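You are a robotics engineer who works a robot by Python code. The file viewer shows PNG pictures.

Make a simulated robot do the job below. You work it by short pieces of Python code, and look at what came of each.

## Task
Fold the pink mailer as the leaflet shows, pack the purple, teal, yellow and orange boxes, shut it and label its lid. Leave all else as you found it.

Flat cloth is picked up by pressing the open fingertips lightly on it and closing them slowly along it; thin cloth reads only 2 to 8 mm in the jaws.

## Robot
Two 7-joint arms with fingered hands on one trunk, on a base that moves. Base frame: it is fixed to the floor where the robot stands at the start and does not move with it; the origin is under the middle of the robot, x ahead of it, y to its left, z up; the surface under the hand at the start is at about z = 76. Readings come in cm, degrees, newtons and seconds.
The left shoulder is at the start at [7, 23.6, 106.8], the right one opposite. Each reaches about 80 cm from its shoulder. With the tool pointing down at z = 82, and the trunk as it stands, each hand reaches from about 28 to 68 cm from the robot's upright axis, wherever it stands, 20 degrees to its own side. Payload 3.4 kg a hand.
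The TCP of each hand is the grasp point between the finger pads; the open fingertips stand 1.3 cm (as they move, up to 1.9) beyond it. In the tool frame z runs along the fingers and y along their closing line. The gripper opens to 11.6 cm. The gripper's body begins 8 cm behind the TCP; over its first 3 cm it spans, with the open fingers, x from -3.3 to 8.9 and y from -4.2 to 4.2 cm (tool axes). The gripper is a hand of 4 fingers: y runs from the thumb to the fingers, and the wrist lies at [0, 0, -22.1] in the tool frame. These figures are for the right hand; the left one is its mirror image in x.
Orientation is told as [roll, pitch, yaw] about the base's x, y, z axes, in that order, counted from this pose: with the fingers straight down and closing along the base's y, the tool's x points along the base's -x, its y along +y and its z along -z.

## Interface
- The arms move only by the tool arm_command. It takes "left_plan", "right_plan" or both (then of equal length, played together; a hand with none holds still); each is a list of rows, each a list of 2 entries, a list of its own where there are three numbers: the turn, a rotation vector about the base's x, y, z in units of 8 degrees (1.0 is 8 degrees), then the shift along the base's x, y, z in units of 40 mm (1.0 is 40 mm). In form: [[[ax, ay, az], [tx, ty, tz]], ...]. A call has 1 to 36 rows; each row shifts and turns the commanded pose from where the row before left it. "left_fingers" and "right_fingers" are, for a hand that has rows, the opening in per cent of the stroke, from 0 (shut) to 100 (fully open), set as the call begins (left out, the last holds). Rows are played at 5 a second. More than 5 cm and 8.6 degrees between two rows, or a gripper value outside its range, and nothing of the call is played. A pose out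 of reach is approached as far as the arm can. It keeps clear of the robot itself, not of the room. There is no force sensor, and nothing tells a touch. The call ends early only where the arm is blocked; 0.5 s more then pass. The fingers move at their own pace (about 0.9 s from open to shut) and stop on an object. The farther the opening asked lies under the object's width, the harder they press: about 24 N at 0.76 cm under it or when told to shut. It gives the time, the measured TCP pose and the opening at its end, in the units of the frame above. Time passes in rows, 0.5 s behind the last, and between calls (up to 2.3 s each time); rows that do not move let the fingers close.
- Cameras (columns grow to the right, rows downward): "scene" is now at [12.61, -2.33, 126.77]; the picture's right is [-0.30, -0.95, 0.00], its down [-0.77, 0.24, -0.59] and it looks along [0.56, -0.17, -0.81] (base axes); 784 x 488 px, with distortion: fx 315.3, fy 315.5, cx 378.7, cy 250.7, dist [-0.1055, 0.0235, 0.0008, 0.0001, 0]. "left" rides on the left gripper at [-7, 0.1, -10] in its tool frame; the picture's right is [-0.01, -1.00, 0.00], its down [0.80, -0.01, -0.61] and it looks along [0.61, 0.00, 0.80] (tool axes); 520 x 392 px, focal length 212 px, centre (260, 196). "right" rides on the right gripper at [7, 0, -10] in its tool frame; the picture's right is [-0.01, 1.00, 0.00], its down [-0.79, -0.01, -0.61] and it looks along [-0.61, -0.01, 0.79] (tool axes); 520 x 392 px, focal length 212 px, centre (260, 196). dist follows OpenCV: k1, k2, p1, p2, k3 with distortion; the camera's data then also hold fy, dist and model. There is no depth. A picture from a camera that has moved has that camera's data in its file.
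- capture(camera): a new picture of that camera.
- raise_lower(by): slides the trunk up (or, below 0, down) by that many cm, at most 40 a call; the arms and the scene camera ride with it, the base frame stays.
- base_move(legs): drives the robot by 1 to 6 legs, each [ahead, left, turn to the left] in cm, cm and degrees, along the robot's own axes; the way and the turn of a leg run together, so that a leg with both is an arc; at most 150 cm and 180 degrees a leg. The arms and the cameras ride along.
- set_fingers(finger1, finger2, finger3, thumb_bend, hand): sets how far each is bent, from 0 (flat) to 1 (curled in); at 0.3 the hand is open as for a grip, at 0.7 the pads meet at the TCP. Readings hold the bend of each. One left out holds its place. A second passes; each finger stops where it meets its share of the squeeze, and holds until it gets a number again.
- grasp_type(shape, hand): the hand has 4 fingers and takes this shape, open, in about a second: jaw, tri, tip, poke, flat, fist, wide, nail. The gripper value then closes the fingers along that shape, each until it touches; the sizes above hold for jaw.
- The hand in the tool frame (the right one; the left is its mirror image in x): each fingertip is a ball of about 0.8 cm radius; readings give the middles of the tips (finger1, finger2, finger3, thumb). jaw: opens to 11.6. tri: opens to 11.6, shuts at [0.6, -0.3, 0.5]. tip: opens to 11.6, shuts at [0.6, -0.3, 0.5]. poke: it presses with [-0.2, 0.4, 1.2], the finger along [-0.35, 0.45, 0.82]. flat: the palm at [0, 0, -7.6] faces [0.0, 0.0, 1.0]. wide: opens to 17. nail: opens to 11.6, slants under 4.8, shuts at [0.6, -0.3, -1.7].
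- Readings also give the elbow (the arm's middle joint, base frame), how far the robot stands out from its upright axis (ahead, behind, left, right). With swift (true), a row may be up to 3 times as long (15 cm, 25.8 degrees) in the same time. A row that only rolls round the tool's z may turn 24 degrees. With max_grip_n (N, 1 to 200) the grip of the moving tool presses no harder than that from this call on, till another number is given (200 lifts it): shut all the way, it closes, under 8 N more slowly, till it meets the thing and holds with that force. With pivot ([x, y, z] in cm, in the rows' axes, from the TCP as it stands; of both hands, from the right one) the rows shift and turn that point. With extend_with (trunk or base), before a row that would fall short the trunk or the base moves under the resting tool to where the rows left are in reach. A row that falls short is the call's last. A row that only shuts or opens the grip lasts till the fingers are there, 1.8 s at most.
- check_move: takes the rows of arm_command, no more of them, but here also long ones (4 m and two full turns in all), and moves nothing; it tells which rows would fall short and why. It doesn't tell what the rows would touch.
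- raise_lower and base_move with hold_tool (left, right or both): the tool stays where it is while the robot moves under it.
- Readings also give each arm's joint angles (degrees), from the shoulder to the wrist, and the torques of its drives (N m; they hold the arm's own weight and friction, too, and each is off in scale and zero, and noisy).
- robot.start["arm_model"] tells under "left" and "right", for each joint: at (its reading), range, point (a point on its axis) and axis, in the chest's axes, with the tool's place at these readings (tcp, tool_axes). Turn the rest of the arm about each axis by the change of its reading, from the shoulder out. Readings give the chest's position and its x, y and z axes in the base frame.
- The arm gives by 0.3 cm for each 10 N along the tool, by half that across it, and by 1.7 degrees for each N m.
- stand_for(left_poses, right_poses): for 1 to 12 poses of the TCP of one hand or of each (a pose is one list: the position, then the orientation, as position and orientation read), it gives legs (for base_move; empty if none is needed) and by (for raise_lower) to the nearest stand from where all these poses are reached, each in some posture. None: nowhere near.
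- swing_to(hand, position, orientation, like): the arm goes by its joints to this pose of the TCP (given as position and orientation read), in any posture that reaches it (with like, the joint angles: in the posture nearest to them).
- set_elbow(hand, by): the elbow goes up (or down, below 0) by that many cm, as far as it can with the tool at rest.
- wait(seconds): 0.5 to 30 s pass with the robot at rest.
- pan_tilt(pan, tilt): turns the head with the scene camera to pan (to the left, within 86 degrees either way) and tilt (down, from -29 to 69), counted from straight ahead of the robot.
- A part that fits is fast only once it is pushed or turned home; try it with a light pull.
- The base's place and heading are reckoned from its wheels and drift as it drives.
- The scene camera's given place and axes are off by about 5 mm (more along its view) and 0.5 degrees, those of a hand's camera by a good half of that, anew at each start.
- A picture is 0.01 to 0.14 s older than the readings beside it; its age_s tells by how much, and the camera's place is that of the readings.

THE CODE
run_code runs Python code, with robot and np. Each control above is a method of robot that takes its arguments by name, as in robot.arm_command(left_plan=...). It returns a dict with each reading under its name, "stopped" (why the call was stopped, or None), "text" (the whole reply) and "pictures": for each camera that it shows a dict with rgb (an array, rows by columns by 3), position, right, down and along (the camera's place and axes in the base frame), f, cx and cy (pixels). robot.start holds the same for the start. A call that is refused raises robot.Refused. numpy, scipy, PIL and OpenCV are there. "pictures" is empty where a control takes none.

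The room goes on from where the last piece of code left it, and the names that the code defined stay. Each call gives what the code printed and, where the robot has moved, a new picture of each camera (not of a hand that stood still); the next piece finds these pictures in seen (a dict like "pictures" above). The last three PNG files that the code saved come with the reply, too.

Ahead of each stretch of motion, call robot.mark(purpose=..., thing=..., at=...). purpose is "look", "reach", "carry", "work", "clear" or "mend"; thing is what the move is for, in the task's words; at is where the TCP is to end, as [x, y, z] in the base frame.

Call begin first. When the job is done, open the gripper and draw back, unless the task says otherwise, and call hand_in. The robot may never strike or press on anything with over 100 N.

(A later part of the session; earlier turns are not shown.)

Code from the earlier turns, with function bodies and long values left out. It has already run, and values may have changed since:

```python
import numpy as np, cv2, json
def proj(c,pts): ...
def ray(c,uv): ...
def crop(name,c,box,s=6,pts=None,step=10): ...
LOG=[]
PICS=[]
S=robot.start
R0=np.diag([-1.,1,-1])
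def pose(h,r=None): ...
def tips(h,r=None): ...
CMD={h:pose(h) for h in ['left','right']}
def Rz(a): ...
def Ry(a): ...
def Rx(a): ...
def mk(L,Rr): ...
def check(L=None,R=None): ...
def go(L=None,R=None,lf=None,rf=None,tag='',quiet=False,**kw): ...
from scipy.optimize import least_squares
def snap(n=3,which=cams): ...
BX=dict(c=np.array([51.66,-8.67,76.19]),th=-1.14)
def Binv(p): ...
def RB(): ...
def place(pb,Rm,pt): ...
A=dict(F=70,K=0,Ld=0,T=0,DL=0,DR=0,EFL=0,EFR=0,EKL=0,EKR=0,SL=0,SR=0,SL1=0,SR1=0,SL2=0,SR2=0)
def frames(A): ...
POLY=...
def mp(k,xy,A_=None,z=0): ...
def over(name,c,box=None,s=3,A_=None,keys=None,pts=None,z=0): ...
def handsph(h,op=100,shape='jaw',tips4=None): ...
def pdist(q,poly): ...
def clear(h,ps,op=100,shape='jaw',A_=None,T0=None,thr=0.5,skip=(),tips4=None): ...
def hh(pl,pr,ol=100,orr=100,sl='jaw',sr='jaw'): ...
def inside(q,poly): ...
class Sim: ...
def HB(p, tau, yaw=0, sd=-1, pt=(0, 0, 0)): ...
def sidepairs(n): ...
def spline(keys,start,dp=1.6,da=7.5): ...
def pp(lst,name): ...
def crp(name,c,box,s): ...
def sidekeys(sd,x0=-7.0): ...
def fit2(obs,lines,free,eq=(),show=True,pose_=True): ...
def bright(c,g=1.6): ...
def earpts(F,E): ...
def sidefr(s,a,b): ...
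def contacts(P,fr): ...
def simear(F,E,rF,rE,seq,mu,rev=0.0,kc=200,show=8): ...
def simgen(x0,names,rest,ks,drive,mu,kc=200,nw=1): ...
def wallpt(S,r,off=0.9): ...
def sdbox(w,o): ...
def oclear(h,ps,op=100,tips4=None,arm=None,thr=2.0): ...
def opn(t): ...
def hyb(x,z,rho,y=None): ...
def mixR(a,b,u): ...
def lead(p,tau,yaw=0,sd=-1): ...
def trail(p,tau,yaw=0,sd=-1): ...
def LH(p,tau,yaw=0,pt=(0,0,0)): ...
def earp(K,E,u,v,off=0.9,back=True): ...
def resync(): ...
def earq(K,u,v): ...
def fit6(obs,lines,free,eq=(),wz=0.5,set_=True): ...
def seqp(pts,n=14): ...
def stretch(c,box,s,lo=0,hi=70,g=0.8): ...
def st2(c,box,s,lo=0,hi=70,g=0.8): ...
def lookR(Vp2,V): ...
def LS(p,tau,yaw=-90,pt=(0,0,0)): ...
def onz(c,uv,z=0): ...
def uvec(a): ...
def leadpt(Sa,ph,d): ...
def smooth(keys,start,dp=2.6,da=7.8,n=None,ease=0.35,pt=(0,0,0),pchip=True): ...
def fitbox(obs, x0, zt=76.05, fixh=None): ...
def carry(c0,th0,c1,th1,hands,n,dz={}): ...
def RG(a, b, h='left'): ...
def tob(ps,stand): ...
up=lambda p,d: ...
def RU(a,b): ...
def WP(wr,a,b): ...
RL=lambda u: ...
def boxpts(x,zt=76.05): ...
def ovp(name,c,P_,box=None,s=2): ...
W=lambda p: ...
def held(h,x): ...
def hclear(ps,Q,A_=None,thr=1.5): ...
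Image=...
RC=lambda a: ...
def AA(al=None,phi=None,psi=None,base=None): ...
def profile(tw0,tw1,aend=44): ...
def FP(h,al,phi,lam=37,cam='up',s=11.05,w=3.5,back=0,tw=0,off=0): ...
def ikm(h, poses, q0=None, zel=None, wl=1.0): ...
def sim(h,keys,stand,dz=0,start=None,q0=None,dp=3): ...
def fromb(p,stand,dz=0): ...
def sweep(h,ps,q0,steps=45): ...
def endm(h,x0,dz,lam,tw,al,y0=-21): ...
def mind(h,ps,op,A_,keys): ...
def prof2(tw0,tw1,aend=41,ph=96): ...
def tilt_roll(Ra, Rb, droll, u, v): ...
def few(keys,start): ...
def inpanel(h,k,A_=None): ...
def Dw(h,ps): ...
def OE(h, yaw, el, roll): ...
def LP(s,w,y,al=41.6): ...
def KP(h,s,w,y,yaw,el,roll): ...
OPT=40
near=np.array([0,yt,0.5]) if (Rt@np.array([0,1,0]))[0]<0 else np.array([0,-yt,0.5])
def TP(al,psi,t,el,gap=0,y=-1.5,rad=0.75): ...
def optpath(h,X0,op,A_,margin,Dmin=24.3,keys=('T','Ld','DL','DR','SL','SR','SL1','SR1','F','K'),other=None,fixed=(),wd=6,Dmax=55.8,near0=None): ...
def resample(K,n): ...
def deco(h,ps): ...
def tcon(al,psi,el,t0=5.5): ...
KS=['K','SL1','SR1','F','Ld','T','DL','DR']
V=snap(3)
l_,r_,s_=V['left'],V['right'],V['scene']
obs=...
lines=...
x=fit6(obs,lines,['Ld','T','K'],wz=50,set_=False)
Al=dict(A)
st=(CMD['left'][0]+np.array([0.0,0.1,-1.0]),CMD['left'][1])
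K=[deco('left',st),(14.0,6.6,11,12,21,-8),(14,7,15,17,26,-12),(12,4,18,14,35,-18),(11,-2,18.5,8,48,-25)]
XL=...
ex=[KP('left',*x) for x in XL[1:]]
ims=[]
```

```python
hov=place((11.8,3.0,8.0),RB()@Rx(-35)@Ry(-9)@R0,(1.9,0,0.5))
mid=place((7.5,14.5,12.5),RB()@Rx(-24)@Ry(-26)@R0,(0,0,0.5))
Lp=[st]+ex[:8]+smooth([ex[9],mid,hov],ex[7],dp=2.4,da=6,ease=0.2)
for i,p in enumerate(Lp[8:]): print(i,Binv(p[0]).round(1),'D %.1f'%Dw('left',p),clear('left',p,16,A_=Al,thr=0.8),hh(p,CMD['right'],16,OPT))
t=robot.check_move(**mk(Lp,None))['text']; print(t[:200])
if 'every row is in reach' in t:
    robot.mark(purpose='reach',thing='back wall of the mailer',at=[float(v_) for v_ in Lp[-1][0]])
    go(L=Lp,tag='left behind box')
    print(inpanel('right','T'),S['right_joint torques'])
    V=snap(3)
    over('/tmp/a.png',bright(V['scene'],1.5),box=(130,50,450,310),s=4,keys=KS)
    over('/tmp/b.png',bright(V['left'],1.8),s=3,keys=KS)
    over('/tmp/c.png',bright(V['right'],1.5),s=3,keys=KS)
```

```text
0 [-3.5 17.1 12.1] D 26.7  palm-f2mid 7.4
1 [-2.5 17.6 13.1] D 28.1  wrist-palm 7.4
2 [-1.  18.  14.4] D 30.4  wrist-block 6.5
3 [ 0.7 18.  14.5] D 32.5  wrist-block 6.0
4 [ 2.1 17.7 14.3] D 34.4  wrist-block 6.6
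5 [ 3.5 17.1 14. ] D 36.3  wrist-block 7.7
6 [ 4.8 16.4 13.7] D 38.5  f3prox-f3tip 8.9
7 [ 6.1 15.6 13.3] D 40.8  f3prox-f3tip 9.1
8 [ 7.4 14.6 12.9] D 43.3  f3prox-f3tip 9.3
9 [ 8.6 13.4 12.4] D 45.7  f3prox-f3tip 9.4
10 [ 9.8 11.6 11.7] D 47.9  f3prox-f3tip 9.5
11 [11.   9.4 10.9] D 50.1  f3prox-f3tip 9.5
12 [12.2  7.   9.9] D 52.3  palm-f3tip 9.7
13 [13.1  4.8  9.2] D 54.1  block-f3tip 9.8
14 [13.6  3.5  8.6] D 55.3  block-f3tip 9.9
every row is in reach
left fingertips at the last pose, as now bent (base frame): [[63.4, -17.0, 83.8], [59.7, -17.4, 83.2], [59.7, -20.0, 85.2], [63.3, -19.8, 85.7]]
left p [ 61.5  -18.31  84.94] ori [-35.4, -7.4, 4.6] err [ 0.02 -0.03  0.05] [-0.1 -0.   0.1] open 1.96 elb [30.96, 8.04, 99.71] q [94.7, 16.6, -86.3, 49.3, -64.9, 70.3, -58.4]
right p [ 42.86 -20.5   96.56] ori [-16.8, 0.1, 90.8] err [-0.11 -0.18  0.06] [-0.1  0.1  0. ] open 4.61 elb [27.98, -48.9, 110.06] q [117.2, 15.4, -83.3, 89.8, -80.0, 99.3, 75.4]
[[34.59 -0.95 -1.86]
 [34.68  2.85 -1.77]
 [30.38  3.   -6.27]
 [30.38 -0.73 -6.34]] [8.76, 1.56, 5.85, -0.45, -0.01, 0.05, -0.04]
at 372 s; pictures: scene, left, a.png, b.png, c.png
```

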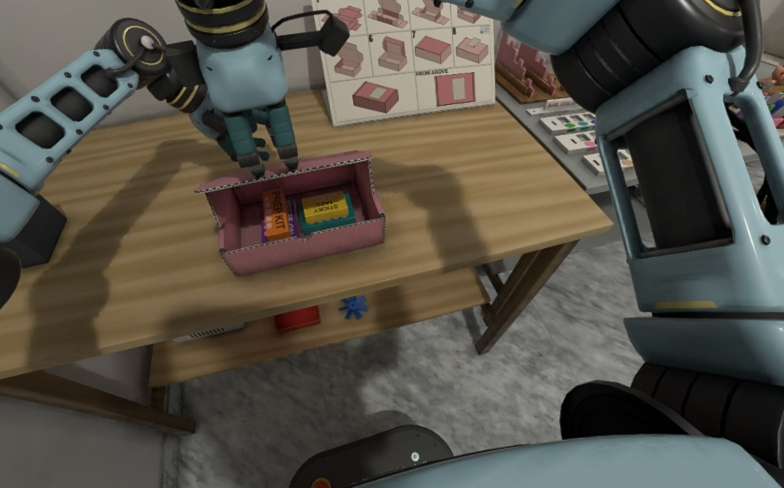

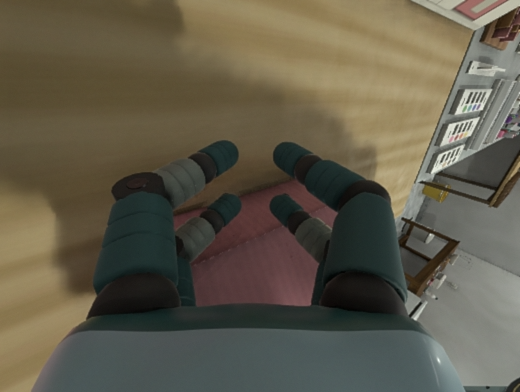

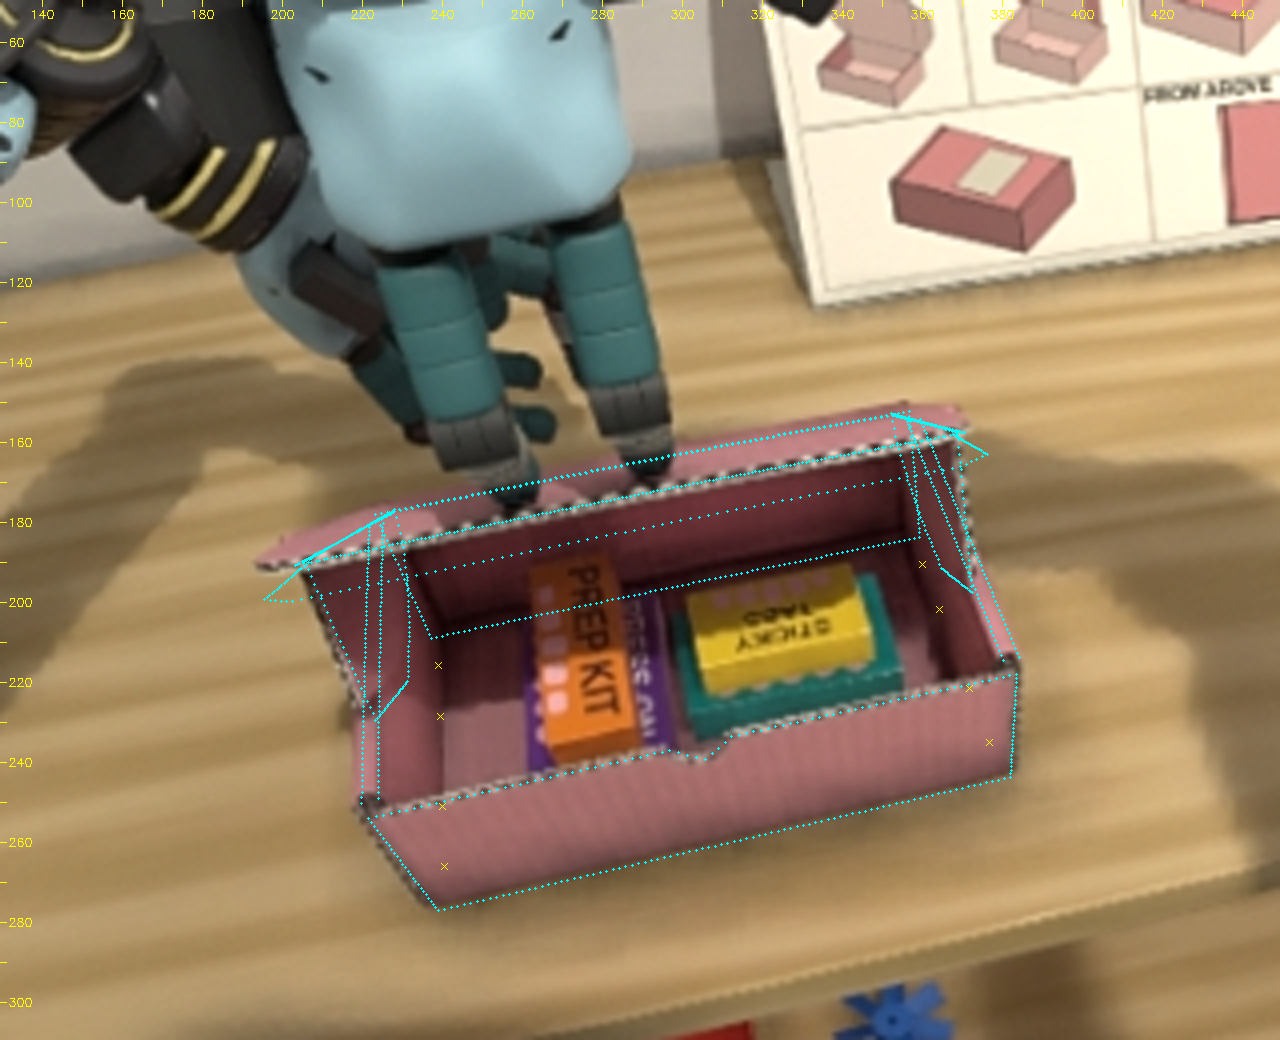

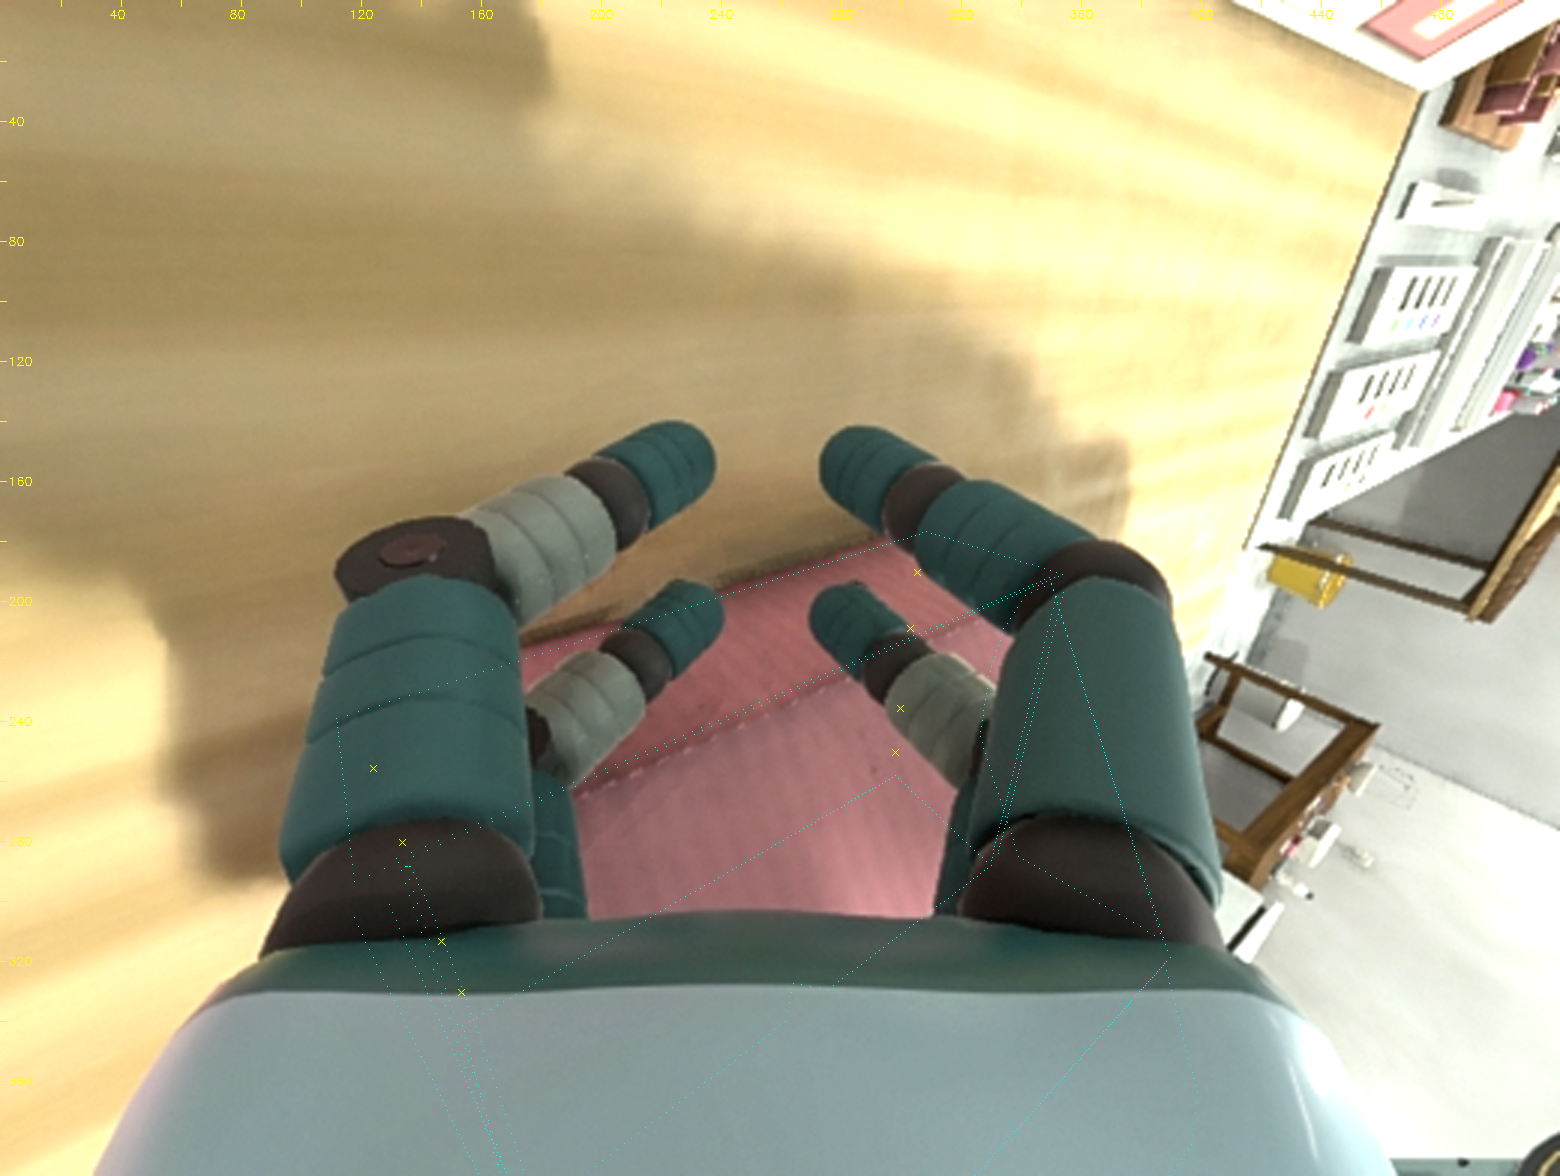

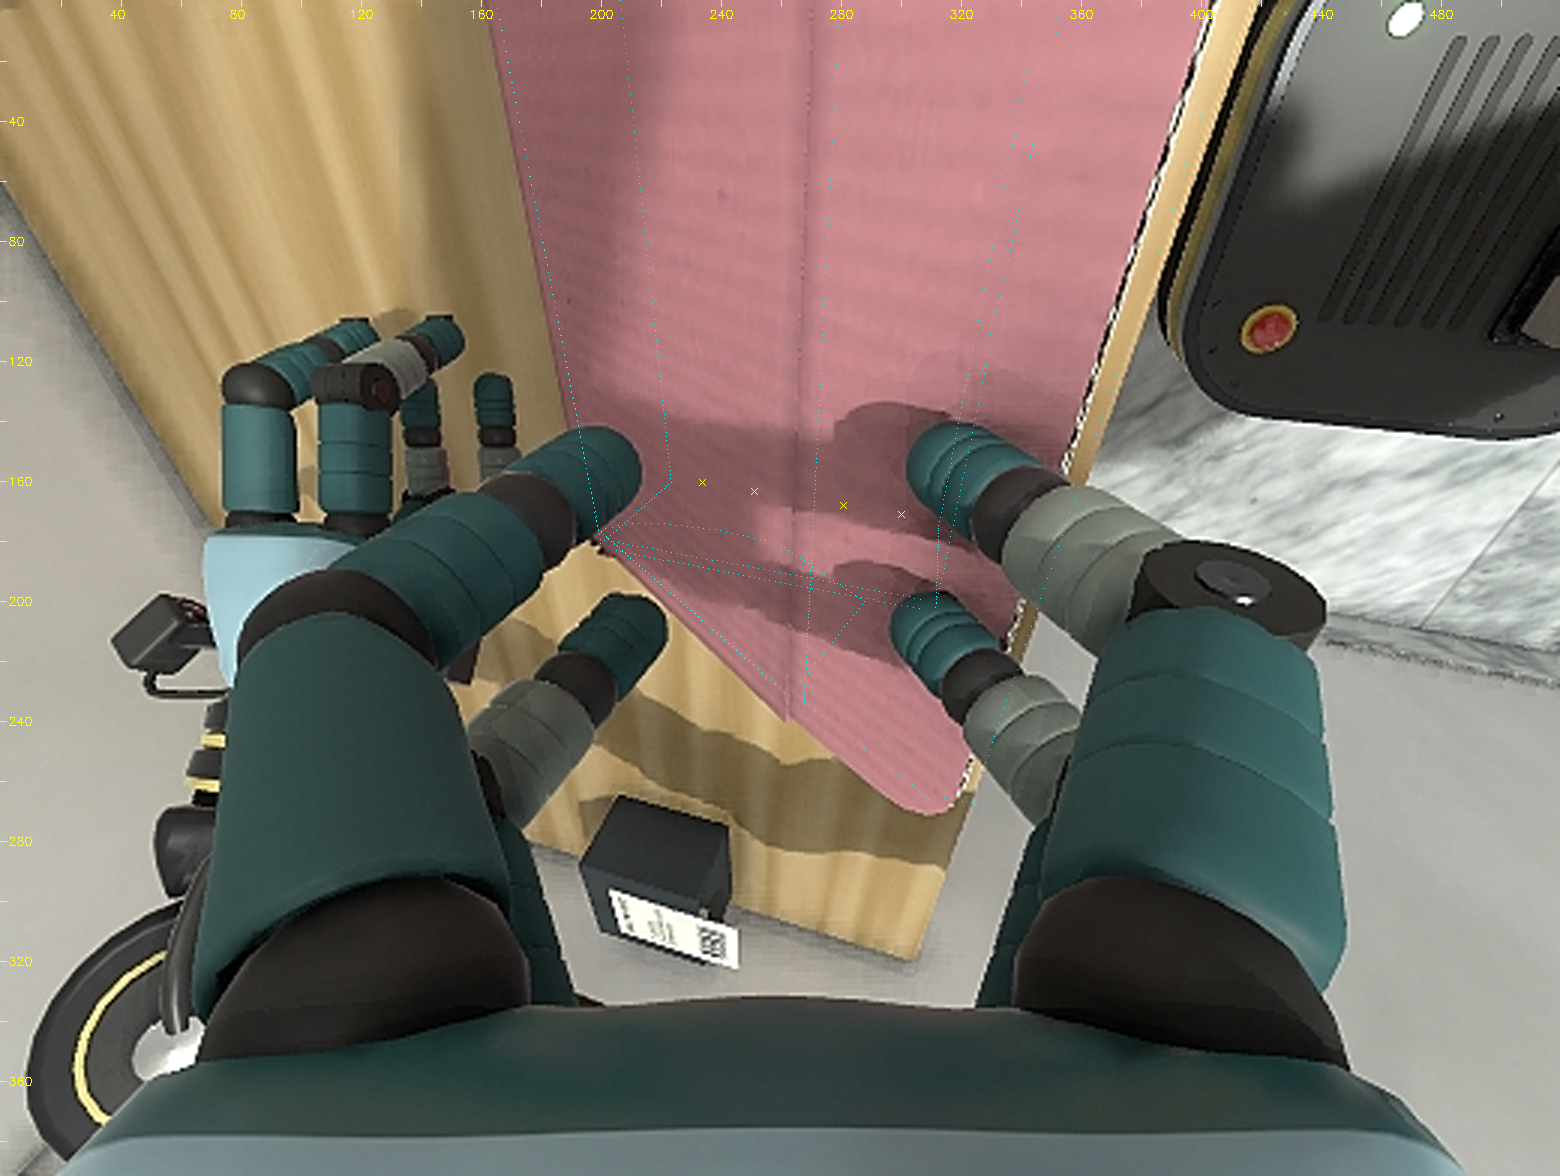

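```python
l_,r_,s_=V['left'],V['right'],V['scene']
def fit7(obs,lines,free,set_=True,wt=0.02):
    # box tips forward about its front bottom edge by ry
    c0=BX['c'].copy(); x0=[c0[0],c0[1],BX['th'],0]+[A[k] for k in free]; pv=np.array([-7.8,0,-0.19])
    def res(x):
        A2=dict(A); A2.update(dict(zip(free,x[4:]))); out=[]
        W=lambda k,xy: np.array([x[0],x[1],c0[2]])+Rz(x[2])@(pv+Ry(-x[3])@(mp(k,xy[:2],A2,xy[2] if len(xy)>2 else 0)[0]-pv))
        for c,uv,k,xy in obs: out+=list(proj(c,W(k,xy))[0]-uv)
        for c,uv,k,a,b in lines:
            pa,pb=W(k,a),W(k,b); d=np.ravel(ray(c,uv)); n=np.cross(pa-c['position'],pb-c['position']); n/=np.linalg.norm(n); out.append(n@d*c['f'])
        out+=[x[3]*wt]+list((np.array(x[4:])-x0[4:])*np.array([0.3 if k in 'KF' else 0.003 for k in free]))
        return np.array(out)
    x=least_squares(res,x0,loss='soft_l1').x; r_=res(x); A2=dict(A); A2.update(dict(zip(free,x[4:])))
    if set_: BX['c']=np.array([x[0],x[1],c0[2]]); BX['th']=x[2]; A.update(A2)
    print('pose',x[:3].round(2),'tip %.1f'%x[3],{k:round(float(v),1) for k,v in zip(free,x[4:])},'alpha %.1f'%(180-A2['K']-A2['Ld']),'res',np.linalg.norm(r_[:2*len(obs)].reshape(-1,2),axis=1).round(1),r_[2*len(obs):2*len(obs)+len(lines)].round(1))
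    return x
obs=[(s_,(383,215),'F',(-14.5,-11.55)),(s_,(220.5,252),'F',(-14.5,11.55)),(s_,(238.5,276),'base',(-7.75,11.55,-0.19)),(s_,(382.5,242),'base',(-7.75,-11.55,-0.19)),(r_,(262,240),'Ld',(29.45,10.8,-0.19)),(r_,(196,181),'K',(14.5,11.55,-0.19)),(s_,(356,150),'K',(14.5,-11.55,-0.1)),(s_,(221,177.5),'K',(14.5,11.55,-0.1))]
lines=[(l_,(200,263),'K',(14.5,9,-0.19),(14.5,-9,-0.19)),(l_,(280,227),'K',(14.5,9,-0.19),(14.5,-9,-0.19)),(l_,(180,216),'base',(7.8,9,-0.15),(7.8,-9,-0.15)),(l_,(280,184.5),'base',(7.8,9,-0.15),(7.8,-9,-0.15)),
(r_,(162,0),'K',(14.5,9,-0.19),(14.5,-9,-0.19)),(r_,(270,0),'Ld',(29.45,9,-0.19),(29.45,-9,-0.19)),(r_,(265,170),'Ld',(29.45,9,-0.19),(29.45,-9,-0.19)),(r_,(402,0),'T',(35.9,9,-0.1),(35.9,-9,-0.1)),(r_,(355,155),'T',(35.9,9,-0.1),(35.9,-9,-0.1)),
(s_,(320,167),'T',(35.9,9,-0.1),(35.9,-9,-0.1)),(s_,(230,185),'T',(35.9,9,-0.1),(35.9,-9,-0.1)),(s_,(320,189),'base',(7.56,9),(7.56,-9))]
x=fit7(obs,lines,['Ld','T','K','F'])
print(Binv(tips('right')).round(2))
```

```text
pose [ 48.07 -21.55  -0.45] tip 1.4 {'Ld': 60.8, 'T': 0.7, 'K': 84.0, 'F': 88.6} alpha 35.1 res [0.6 1.2 1.8 1.8 1.4 1.6 0.3 2. ] [ 3.4  3.   0.8  0.8  1.9  0.3 -0.  -1.2 -0.4  0.8  0.5  0. ]
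[[-8.02 -0.95 18.97]
 [-8.13  2.86 18.94]
 [-2.16  2.98 20.69]
 [-2.13 -0.75 20.74]]
at 372 s; pictures: none, as the robot has not moved
```

```python
A['F']=86.5
A.update(AA(35.8,90,2))
print(inpanel('right','T'))
def fingd(ps,op,nm):
    P_,Rr,N=handsph('left',op); i=np.array([n.startswith(nm) for n in N]); q=np.c_[Binv(ps[0]+P_[i]@ps[1].T),np.ones(i.sum())]; F_=frames(A)
    d=np.min([pdist((q@np.linalg.inv(F_[k]).T)[:,:3],POLY[k])-Rr[i] for k in ('K','Ld')],axis=0); return d.min(),q[d.argmin(),:3].round(1),N[i][d.argmin()]
OB=36
def BK(x,yaw,y=0.3,z=5.0): return place((x,y,z),RB()@Rz(yaw)@Rx(-33)@Ry(-3)@R0,(1.9,0,0.5))
z=least_squares(lambda z:[fingd(BK(*z),OB,'f2')[0]+0.1,fingd(BK(*z),OB,'f3')[0]+0.1],[9.6,-2]).x
bk=BK(*z); print(z,fingd(bk,OB,'f2'),fingd(bk,OB,'f3'),Dw('left',bk),clear('left',bk,OB,thr=1.5))
T0=inpanel('right','T')[:2].mean(0); t0=T0[0]-29.45; YP=T0[1]; print(t0,YP)
EL0=73.2
def tcon(al,psi,el): return t0-0.75*np.radians((psi-al)-(2-35.8)-(EL0-el))
pp=np.array([(35.8,2,73.2),(34.5,18,71.5),(33.2,30,70),(32,42,68),(31,52,66),(30.3,61,64)])
push=[TP(a,p,tcon(a,p,e),e,y=YP) for a,p,e in pp]
for p,(a,ps_,e) in zip(push,pp): print(Binv(p[0]+p[1]@near).round(2),round(tcon(a,ps_,e),2),clear('right',p,OPT,A_=AA(a,90,ps_),thr=0.8),hh(bk,p,OB,OPT))
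print(Binv(CMD['right'][0]+CMD['right'][1]@near))
```

```text
[[34.94 -0.95 -0.63]
 [35.01  2.86 -0.55]
 [31.02  2.98 -5.32]
 [31.03 -0.75 -5.38]]
[ 9.31228661 -3.78193931] (np.float64(-0.09999999999777232), array([9.5, 6.8, 6.4]), np.str_('f2prox')) (np.float64(-0.10000000000106701), array([ 9.2, -2.1,  6.6]), np.str_('f3tip')) 56.53276398920649 K/f2prox_-0.1 K/f2mid_0.1 K/f2tip_0.5 K/f3mid_0.1 K/f3tip_-0.1 Ld/f2prox_-0.0 Ld/f2mid_0.4 Ld/f3mid_0.1 Ld/f3tip_-0.0
5.524999999999995 0.955
[-7.88  0.95 19.25] 5.52 T/f1mid_0.2 T/f1tip_-0.0 T/f2mid_0.2 T/f2tip_-0.0 block-f3tip 9.1
[-8.82  0.96 17.52] 5.32 T/f1mid_0.4 T/f1tip_-0.1 T/f2mid_0.4 T/f2tip_-0.1 block-f3tip 9.3
[-9.26  0.95 16.05] 5.17 T/f1mid_0.5 T/f1tip_-0.1 T/f2mid_0.5 T/f2tip_-0.1 block-f3tip 9.4
[-9.41  0.95 14.61] 5.02 T/f1mid_0.6 T/f1tip_-0.1 T/f2mid_0.6 T/f2tip_-0.1 block-f3tip 9.3
[-9.33  0.95 13.46] 4.9 T/f1mid_0.7 T/f1tip_-0.1 T/f2mid_0.7 T/f2tip_-0.1 block-f3tip 9.1
[-9.11  0.96 12.55] 4.8 Ld/f3tip_0.5 Ld/thtip_0.5 T/f1mid_0.7 T/f1tip_-0.0 T/f2mid_0.7 T/f2tip_-0.0 T/f3tip_0.6 T/thtip_0.6 block-f3tip 8.9
[-7.95620133  1.12521372 18.87305084]
at 372 s; pictures: none, as the robot has not moved
```

```python
A.update(AA(34.9,90,2))
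T0=inpanel('right','T')[:2].mean(0); t0=T0[0]-29.45; print(T0)
z=least_squares(lambda z:[fingd(BK(*z,y=0.8),OB,'f2')[0]+0.12,fingd(BK(*z,y=0.8),OB,'f3')[0]+0.12],[9.6,-2]).x
bk=BK(*z,y=0.8); print(z,Dw('left',bk))
def tcon(al,psi,el): return t0-0.75*np.radians((psi-al)-(2-34.9)-(EL0-el))
pp=np.array([(34.6,11,72),(34.0,21,70),(33.2,31,67.5),(32.3,41,65),(31.5,51,62),(30.9,61,59)])
push=[TP(a,p,tcon(a,p,e),e,y=1.1) for a,p,e in pp]
for p,(a,ps_,e) in zip(push,pp): print(Binv(p[0]+p[1]@near).round(2),round(tcon(a,ps_,e),2),clear('right',p,OPT,A_=AA(a,90,ps_),thr=0.8))
b1=(bk[0]+RB()@np.array([1.0,0.3,0.5]),bk[1])
Lp=smooth([b1,bk],CMD['left'],n=6)
t=robot.check_move(**mk(Lp,push))['text']; print(t[:100])
if 'every row is in reach' in t:
    robot.mark(purpose='reach',thing='back wall of the mailer',at=[float(v_) for v_ in bk[0]])
    go(L=Lp,lf=OB,tag='back the box')
    robot.mark(purpose='work',thing='tuck flap of the mailer lid',at=[float(v_) for v_ in push[-1][0]])
    go(R=push,tag='fold tuck 60')
    A.update(AA(30.9,90,61))
    print(inpanel('right','T'),S['right_joint torques'],S['left_joint torques'])
    V=snap(3)
    over('/tmp/a.png',bright(V['scene'],1.5),box=(130,70,450,310),s=4,keys=KS)
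    over('/tmp/b.png',bright(V['left'],1.8),s=2,keys=KS)
    over('/tmp/c.png',bright(V['right'],1.5),s=3,keys=KS)
```

```text
[34.955  0.955 -0.91 ]
[ 9.29217712 -3.78193931] 56.41543602362824
[-8.55  1.1  18.15] 5.4 T/f1mid_0.3 T/f1tip_-0.1 T/f2mid_0.3 T/f2tip_-0.1
[-8.99  1.1  17.1 ] 5.29 T/f1mid_0.4 T/f1tip_-0.1 T/f2mid_0.4 T/f2tip_-0.1
[-9.29  1.1  15.96] 5.18 T/f1mid_0.5 T/f1tip_-0.1 T/f2mid_0.5 T/f2tip_-0.1
[-9.41  1.1  14.78] 5.07 T/f1mid_0.6 T/f1tip_-0.0 T/f2mid_0.6 T/f2tip_-0.0
[-9.35  1.1  13.68] 4.97 T/f1mid_0.6 T/f1tip_-0.1 T/f2mid_0.6 T/f2tip_-0.1
[-9.1  1.1 12.7] 4.87 Ld/f3tip_0.8 Ld/thtip_0.8 T/f1mid_0.7 T/f1tip_-0.1 T/f2mid_0.7 T/f2tip_-0.1
every row is in reach
left fingertips at the last pose, as now bent (base frame): [[61.3, -19.6, 80.
left p [ 59.4  -20.7   81.73] ori [-33.0, -2.5, -2.5] err [ 0.14 -0.07 -0.01] [0.  0.  0.1] open 4.18 elb [31.19, 4.66, 98.61] q [92.2, 9.4, -86.4, 41.0, -63.4, 76.5, -64.5]
right p [ 42.87 -20.51  96.56] ori [-16.8, 0.0, 90.8] err [-0.1  -0.19  0.06] [-0.   0.1  0. ] open 4.58 elb [27.98, -48.9, 110.06] q [117.2, 15.4, -83.3, 89.8, -80.0, 99.3, 75.4]
left p [ 59.37 -20.7   81.73] ori [-33.0, -2.5, -2.5] err [ 0.11 -0.07 -0.01] [0.  0.  0.1] open 4.18 elb [31.21, 4.51, 98.18] q [92.0, 9.3, -86.4, 40.8, -63.4, 76.4, -64.7]
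right p [ 41.34 -20.52  91.11] ori [-30.9, -0.1, 89.5] err [-0.06 -0.13  0.14] [ 0.1  0.1 -0.1] open 4.6 elb [28.06, -50.95, 109.2] q [116.9, 19.7, -89.9, 111.3, -94.1, 90.7, 92.5]
[[34.29 -0.91 -1.12]
 [34.39  2.91 -1.15]
 [28.09  2.88 -1.14]
 [28.14 -0.85 -1.2 ]] [8.41, 1.16, 4.97, -0.62, -0.43, 0.07, 0.01] [14.31, 0.21, 4.56, -0.21, 0.43, -0.28, 0.01]
at 375 s; pictures: scene, right, left, a.png, b.png, c.png
```

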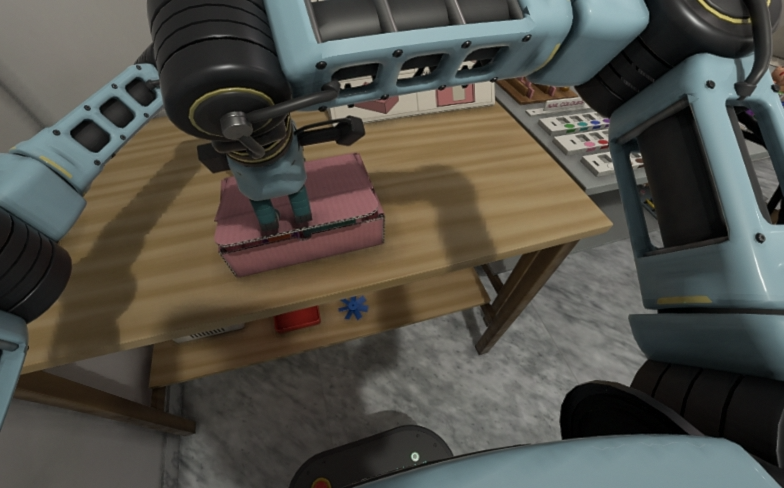

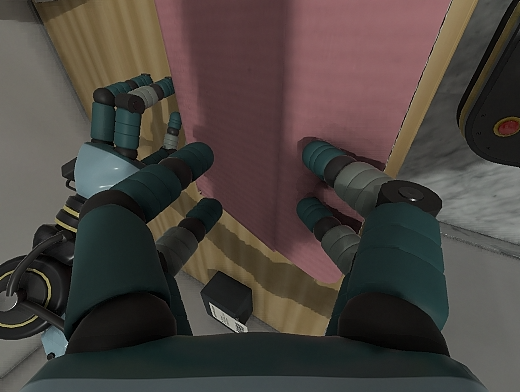

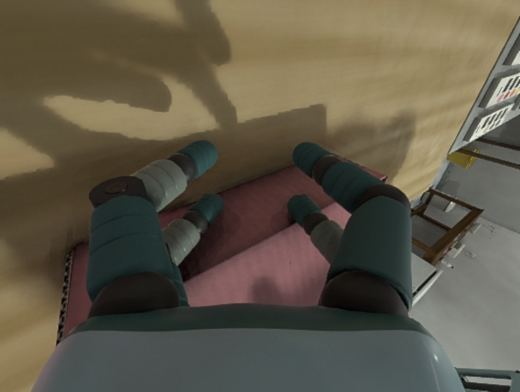

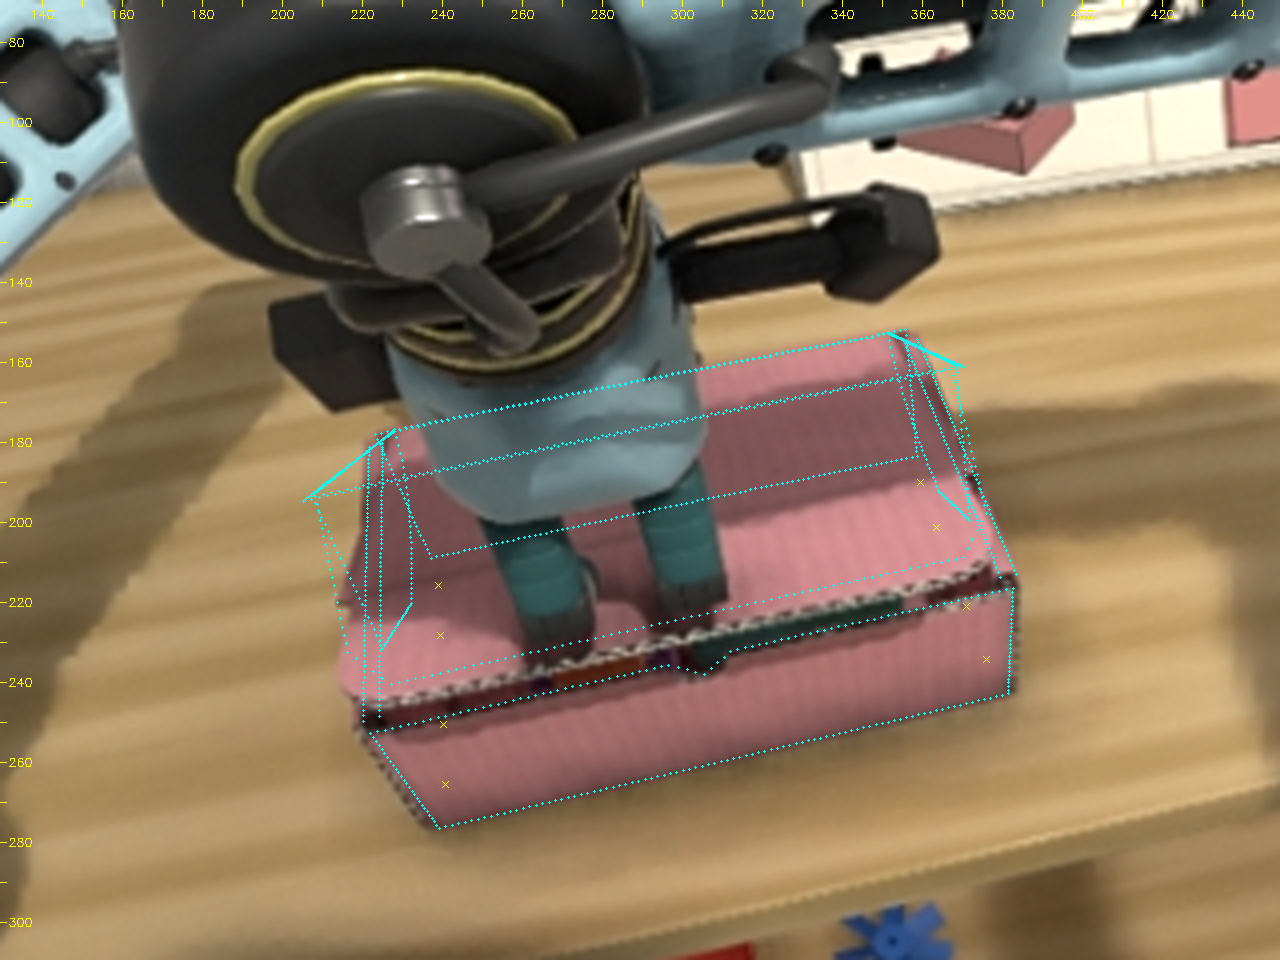

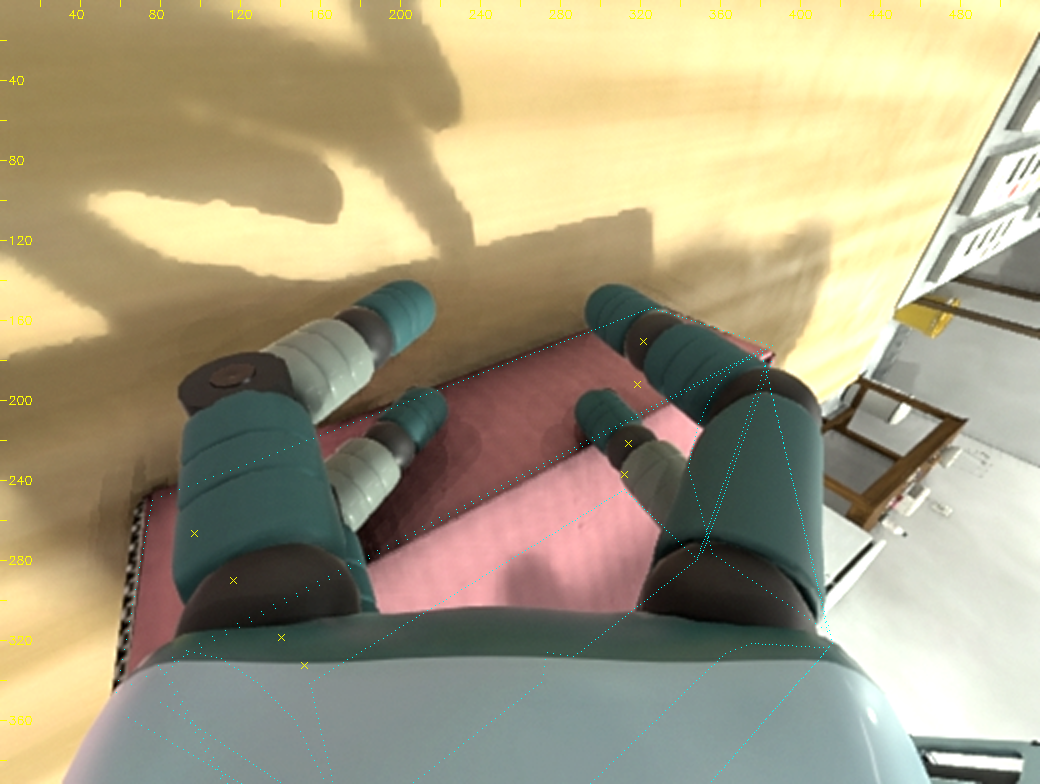

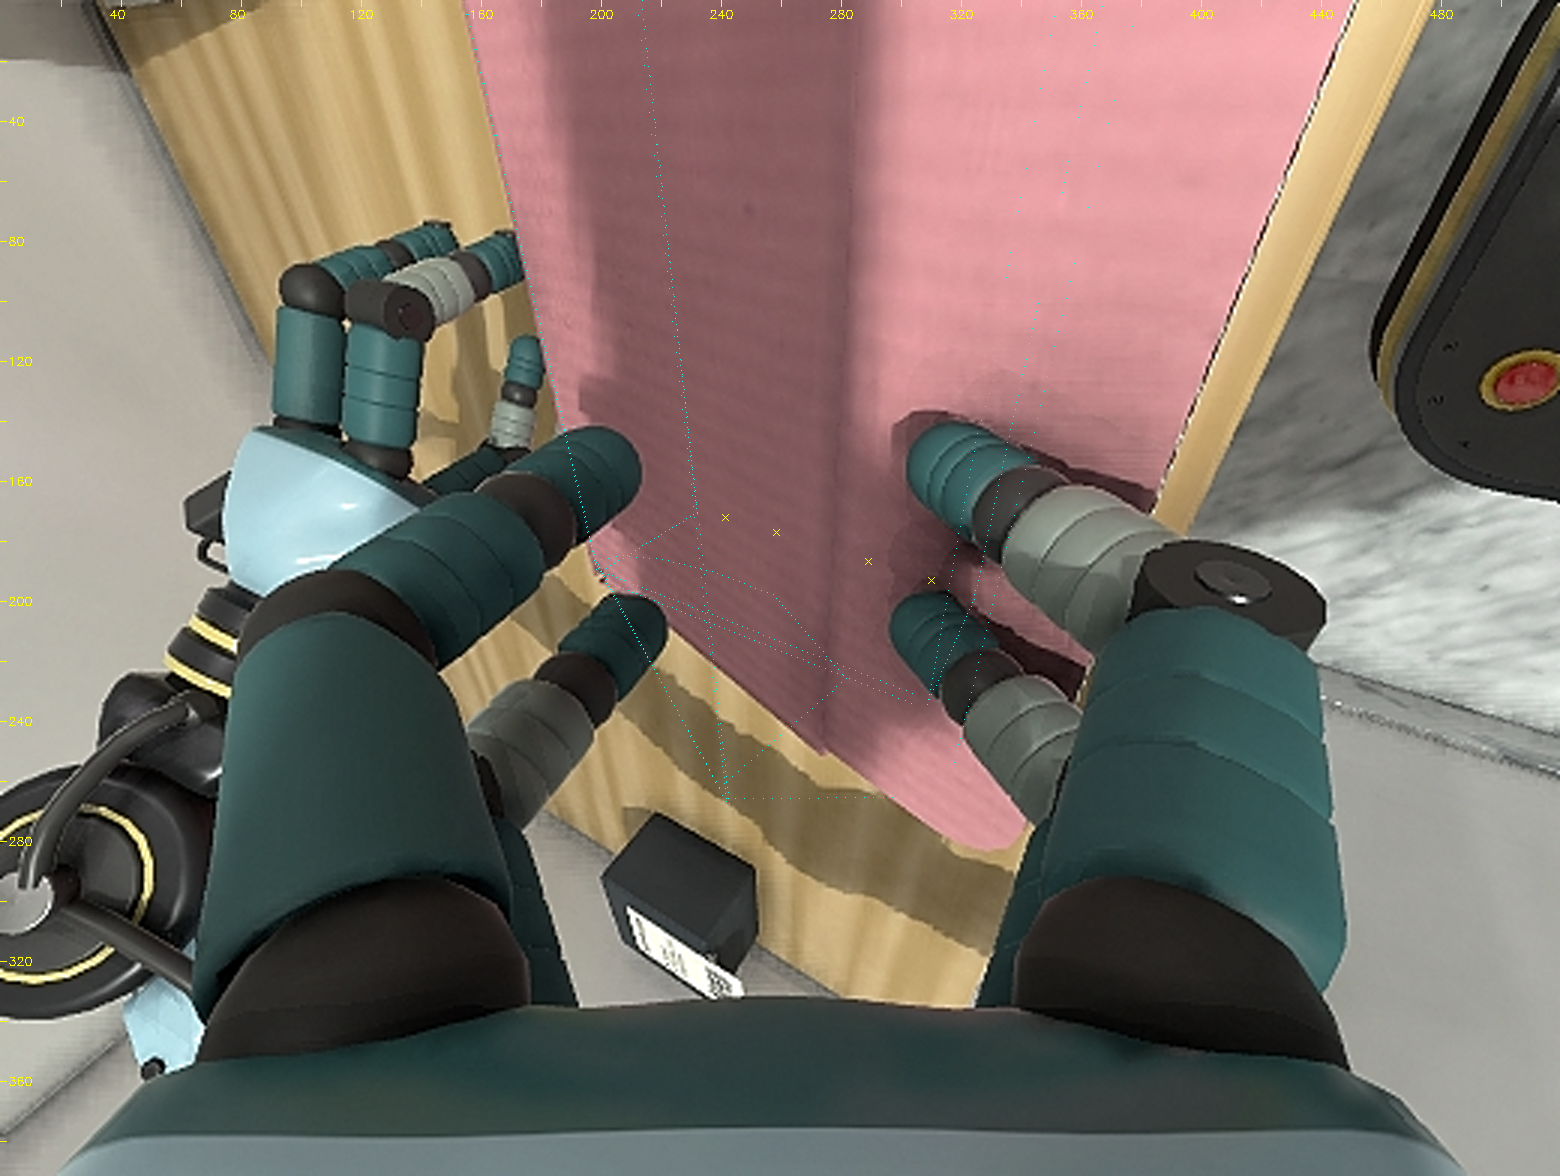

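```python
l_,r_,s_=V['left'],V['right'],V['scene']
obs=[(s_,(383,215),'F',(-14.5,-11.55)),(s_,(219.5,252.5),'F',(-14.5,11.55)),(s_,(237.5,276.5),'base',(-7.75,11.55,-0.19)),(s_,(382.5,242),'base',(-7.75,-11.55,-0.19)),(r_,(274,251),'Ld',(29.45,10.8,-0.19)),(s_,(356,151.5),'K',(14.5,-11.55,-0.1)),(s_,(213.5,220),'Ld',(29.45,10.8,-0.19))]
lines=[(l_,(190,274),'K',(14.5,9,-0.19),(14.5,-9,-0.19)),(l_,(290,226),'K',(14.5,9,-0.19),(14.5,-9,-0.19)),(l_,(180,209),'base',(7.8,9,-0.15),(7.8,-9,-0.15)),(l_,(280,170),'base',(7.8,9,-0.15),(7.8,-9,-0.15)),
(r_,(154,0),'K',(14.5,9,-0.19),(14.5,-9,-0.19)),(r_,(286,0),'Ld',(29.45,9,-0.19),(29.45,-9,-0.19)),(r_,(277,200),'Ld',(29.45,9,-0.19),(29.45,-9,-0.19)),(r_,(451,0),'T',(35.9,9,-0.1),(35.9,-9,-0.1)),(r_,(386,162),'T',(35.9,9,-0.1),(35.9,-9,-0.1)),
(s_,(340,220.5),'T',(35.9,9,-0.1),(35.9,-9,-0.1)),(s_,(240,243),'T',(35.9,9,-0.1),(35.9,-9,-0.1))]
A.update(AA(16,90,4))
x=fit7(obs,lines,['Ld','T','K','F'])
print(inpanel('right','T'),Binv(tips('right')).round(2))
for i in range(-4,0): print(LOG[i][0] if isinstance(LOG[i][0],str) else '',[e for e in LOG[i] if isinstance(e,dict)][0]['right_joint torques'])
over('/tmp/a.png',bright(V['scene'],1.5),box=(190,130,410,300),s=6,keys=KS)
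over('/tmp/c.png',bright(V['right'],1.5),s=3,keys=KS)
```

```text
pose [ 48.03 -21.42  -0.69] tip 0.5 {'Ld': 80.6, 'T': 0.4, 'K': 83.1, 'F': 88.3} alpha 16.4 res [2.  1.5 2.  3.2 0.3 0.6 0.8] [-0.8  2.9  1.1  0.2  1.6  0.2  0.6 -0.4 -0.8  0.2  0.5]
[[33.11 -1.07 -1.06]
 [33.22  2.75 -0.99]
 [28.84  2.74 -5.53]
 [28.9  -0.99 -5.54]] [[-9.12 -1.07 12.87]
 [-9.24  2.75 12.83]
 [-3.79  2.74 15.99]
 [-3.84 -0.99 16.02]]
left release [9.02, 1.82, 5.41, -0.1, -0.09, 0.16, -0.05]
left behind box [8.76, 1.56, 5.85, -0.45, -0.01, 0.05, -0.04]
back the box [9.21, 0.6, 5.49, -0.6, 0.03, 0.2, -0.05]
fold tuck 60 [8.41, 1.16, 4.97, -0.62, -0.43, 0.07, 0.01]
at 375 s; pictures: a.png, c.png
```

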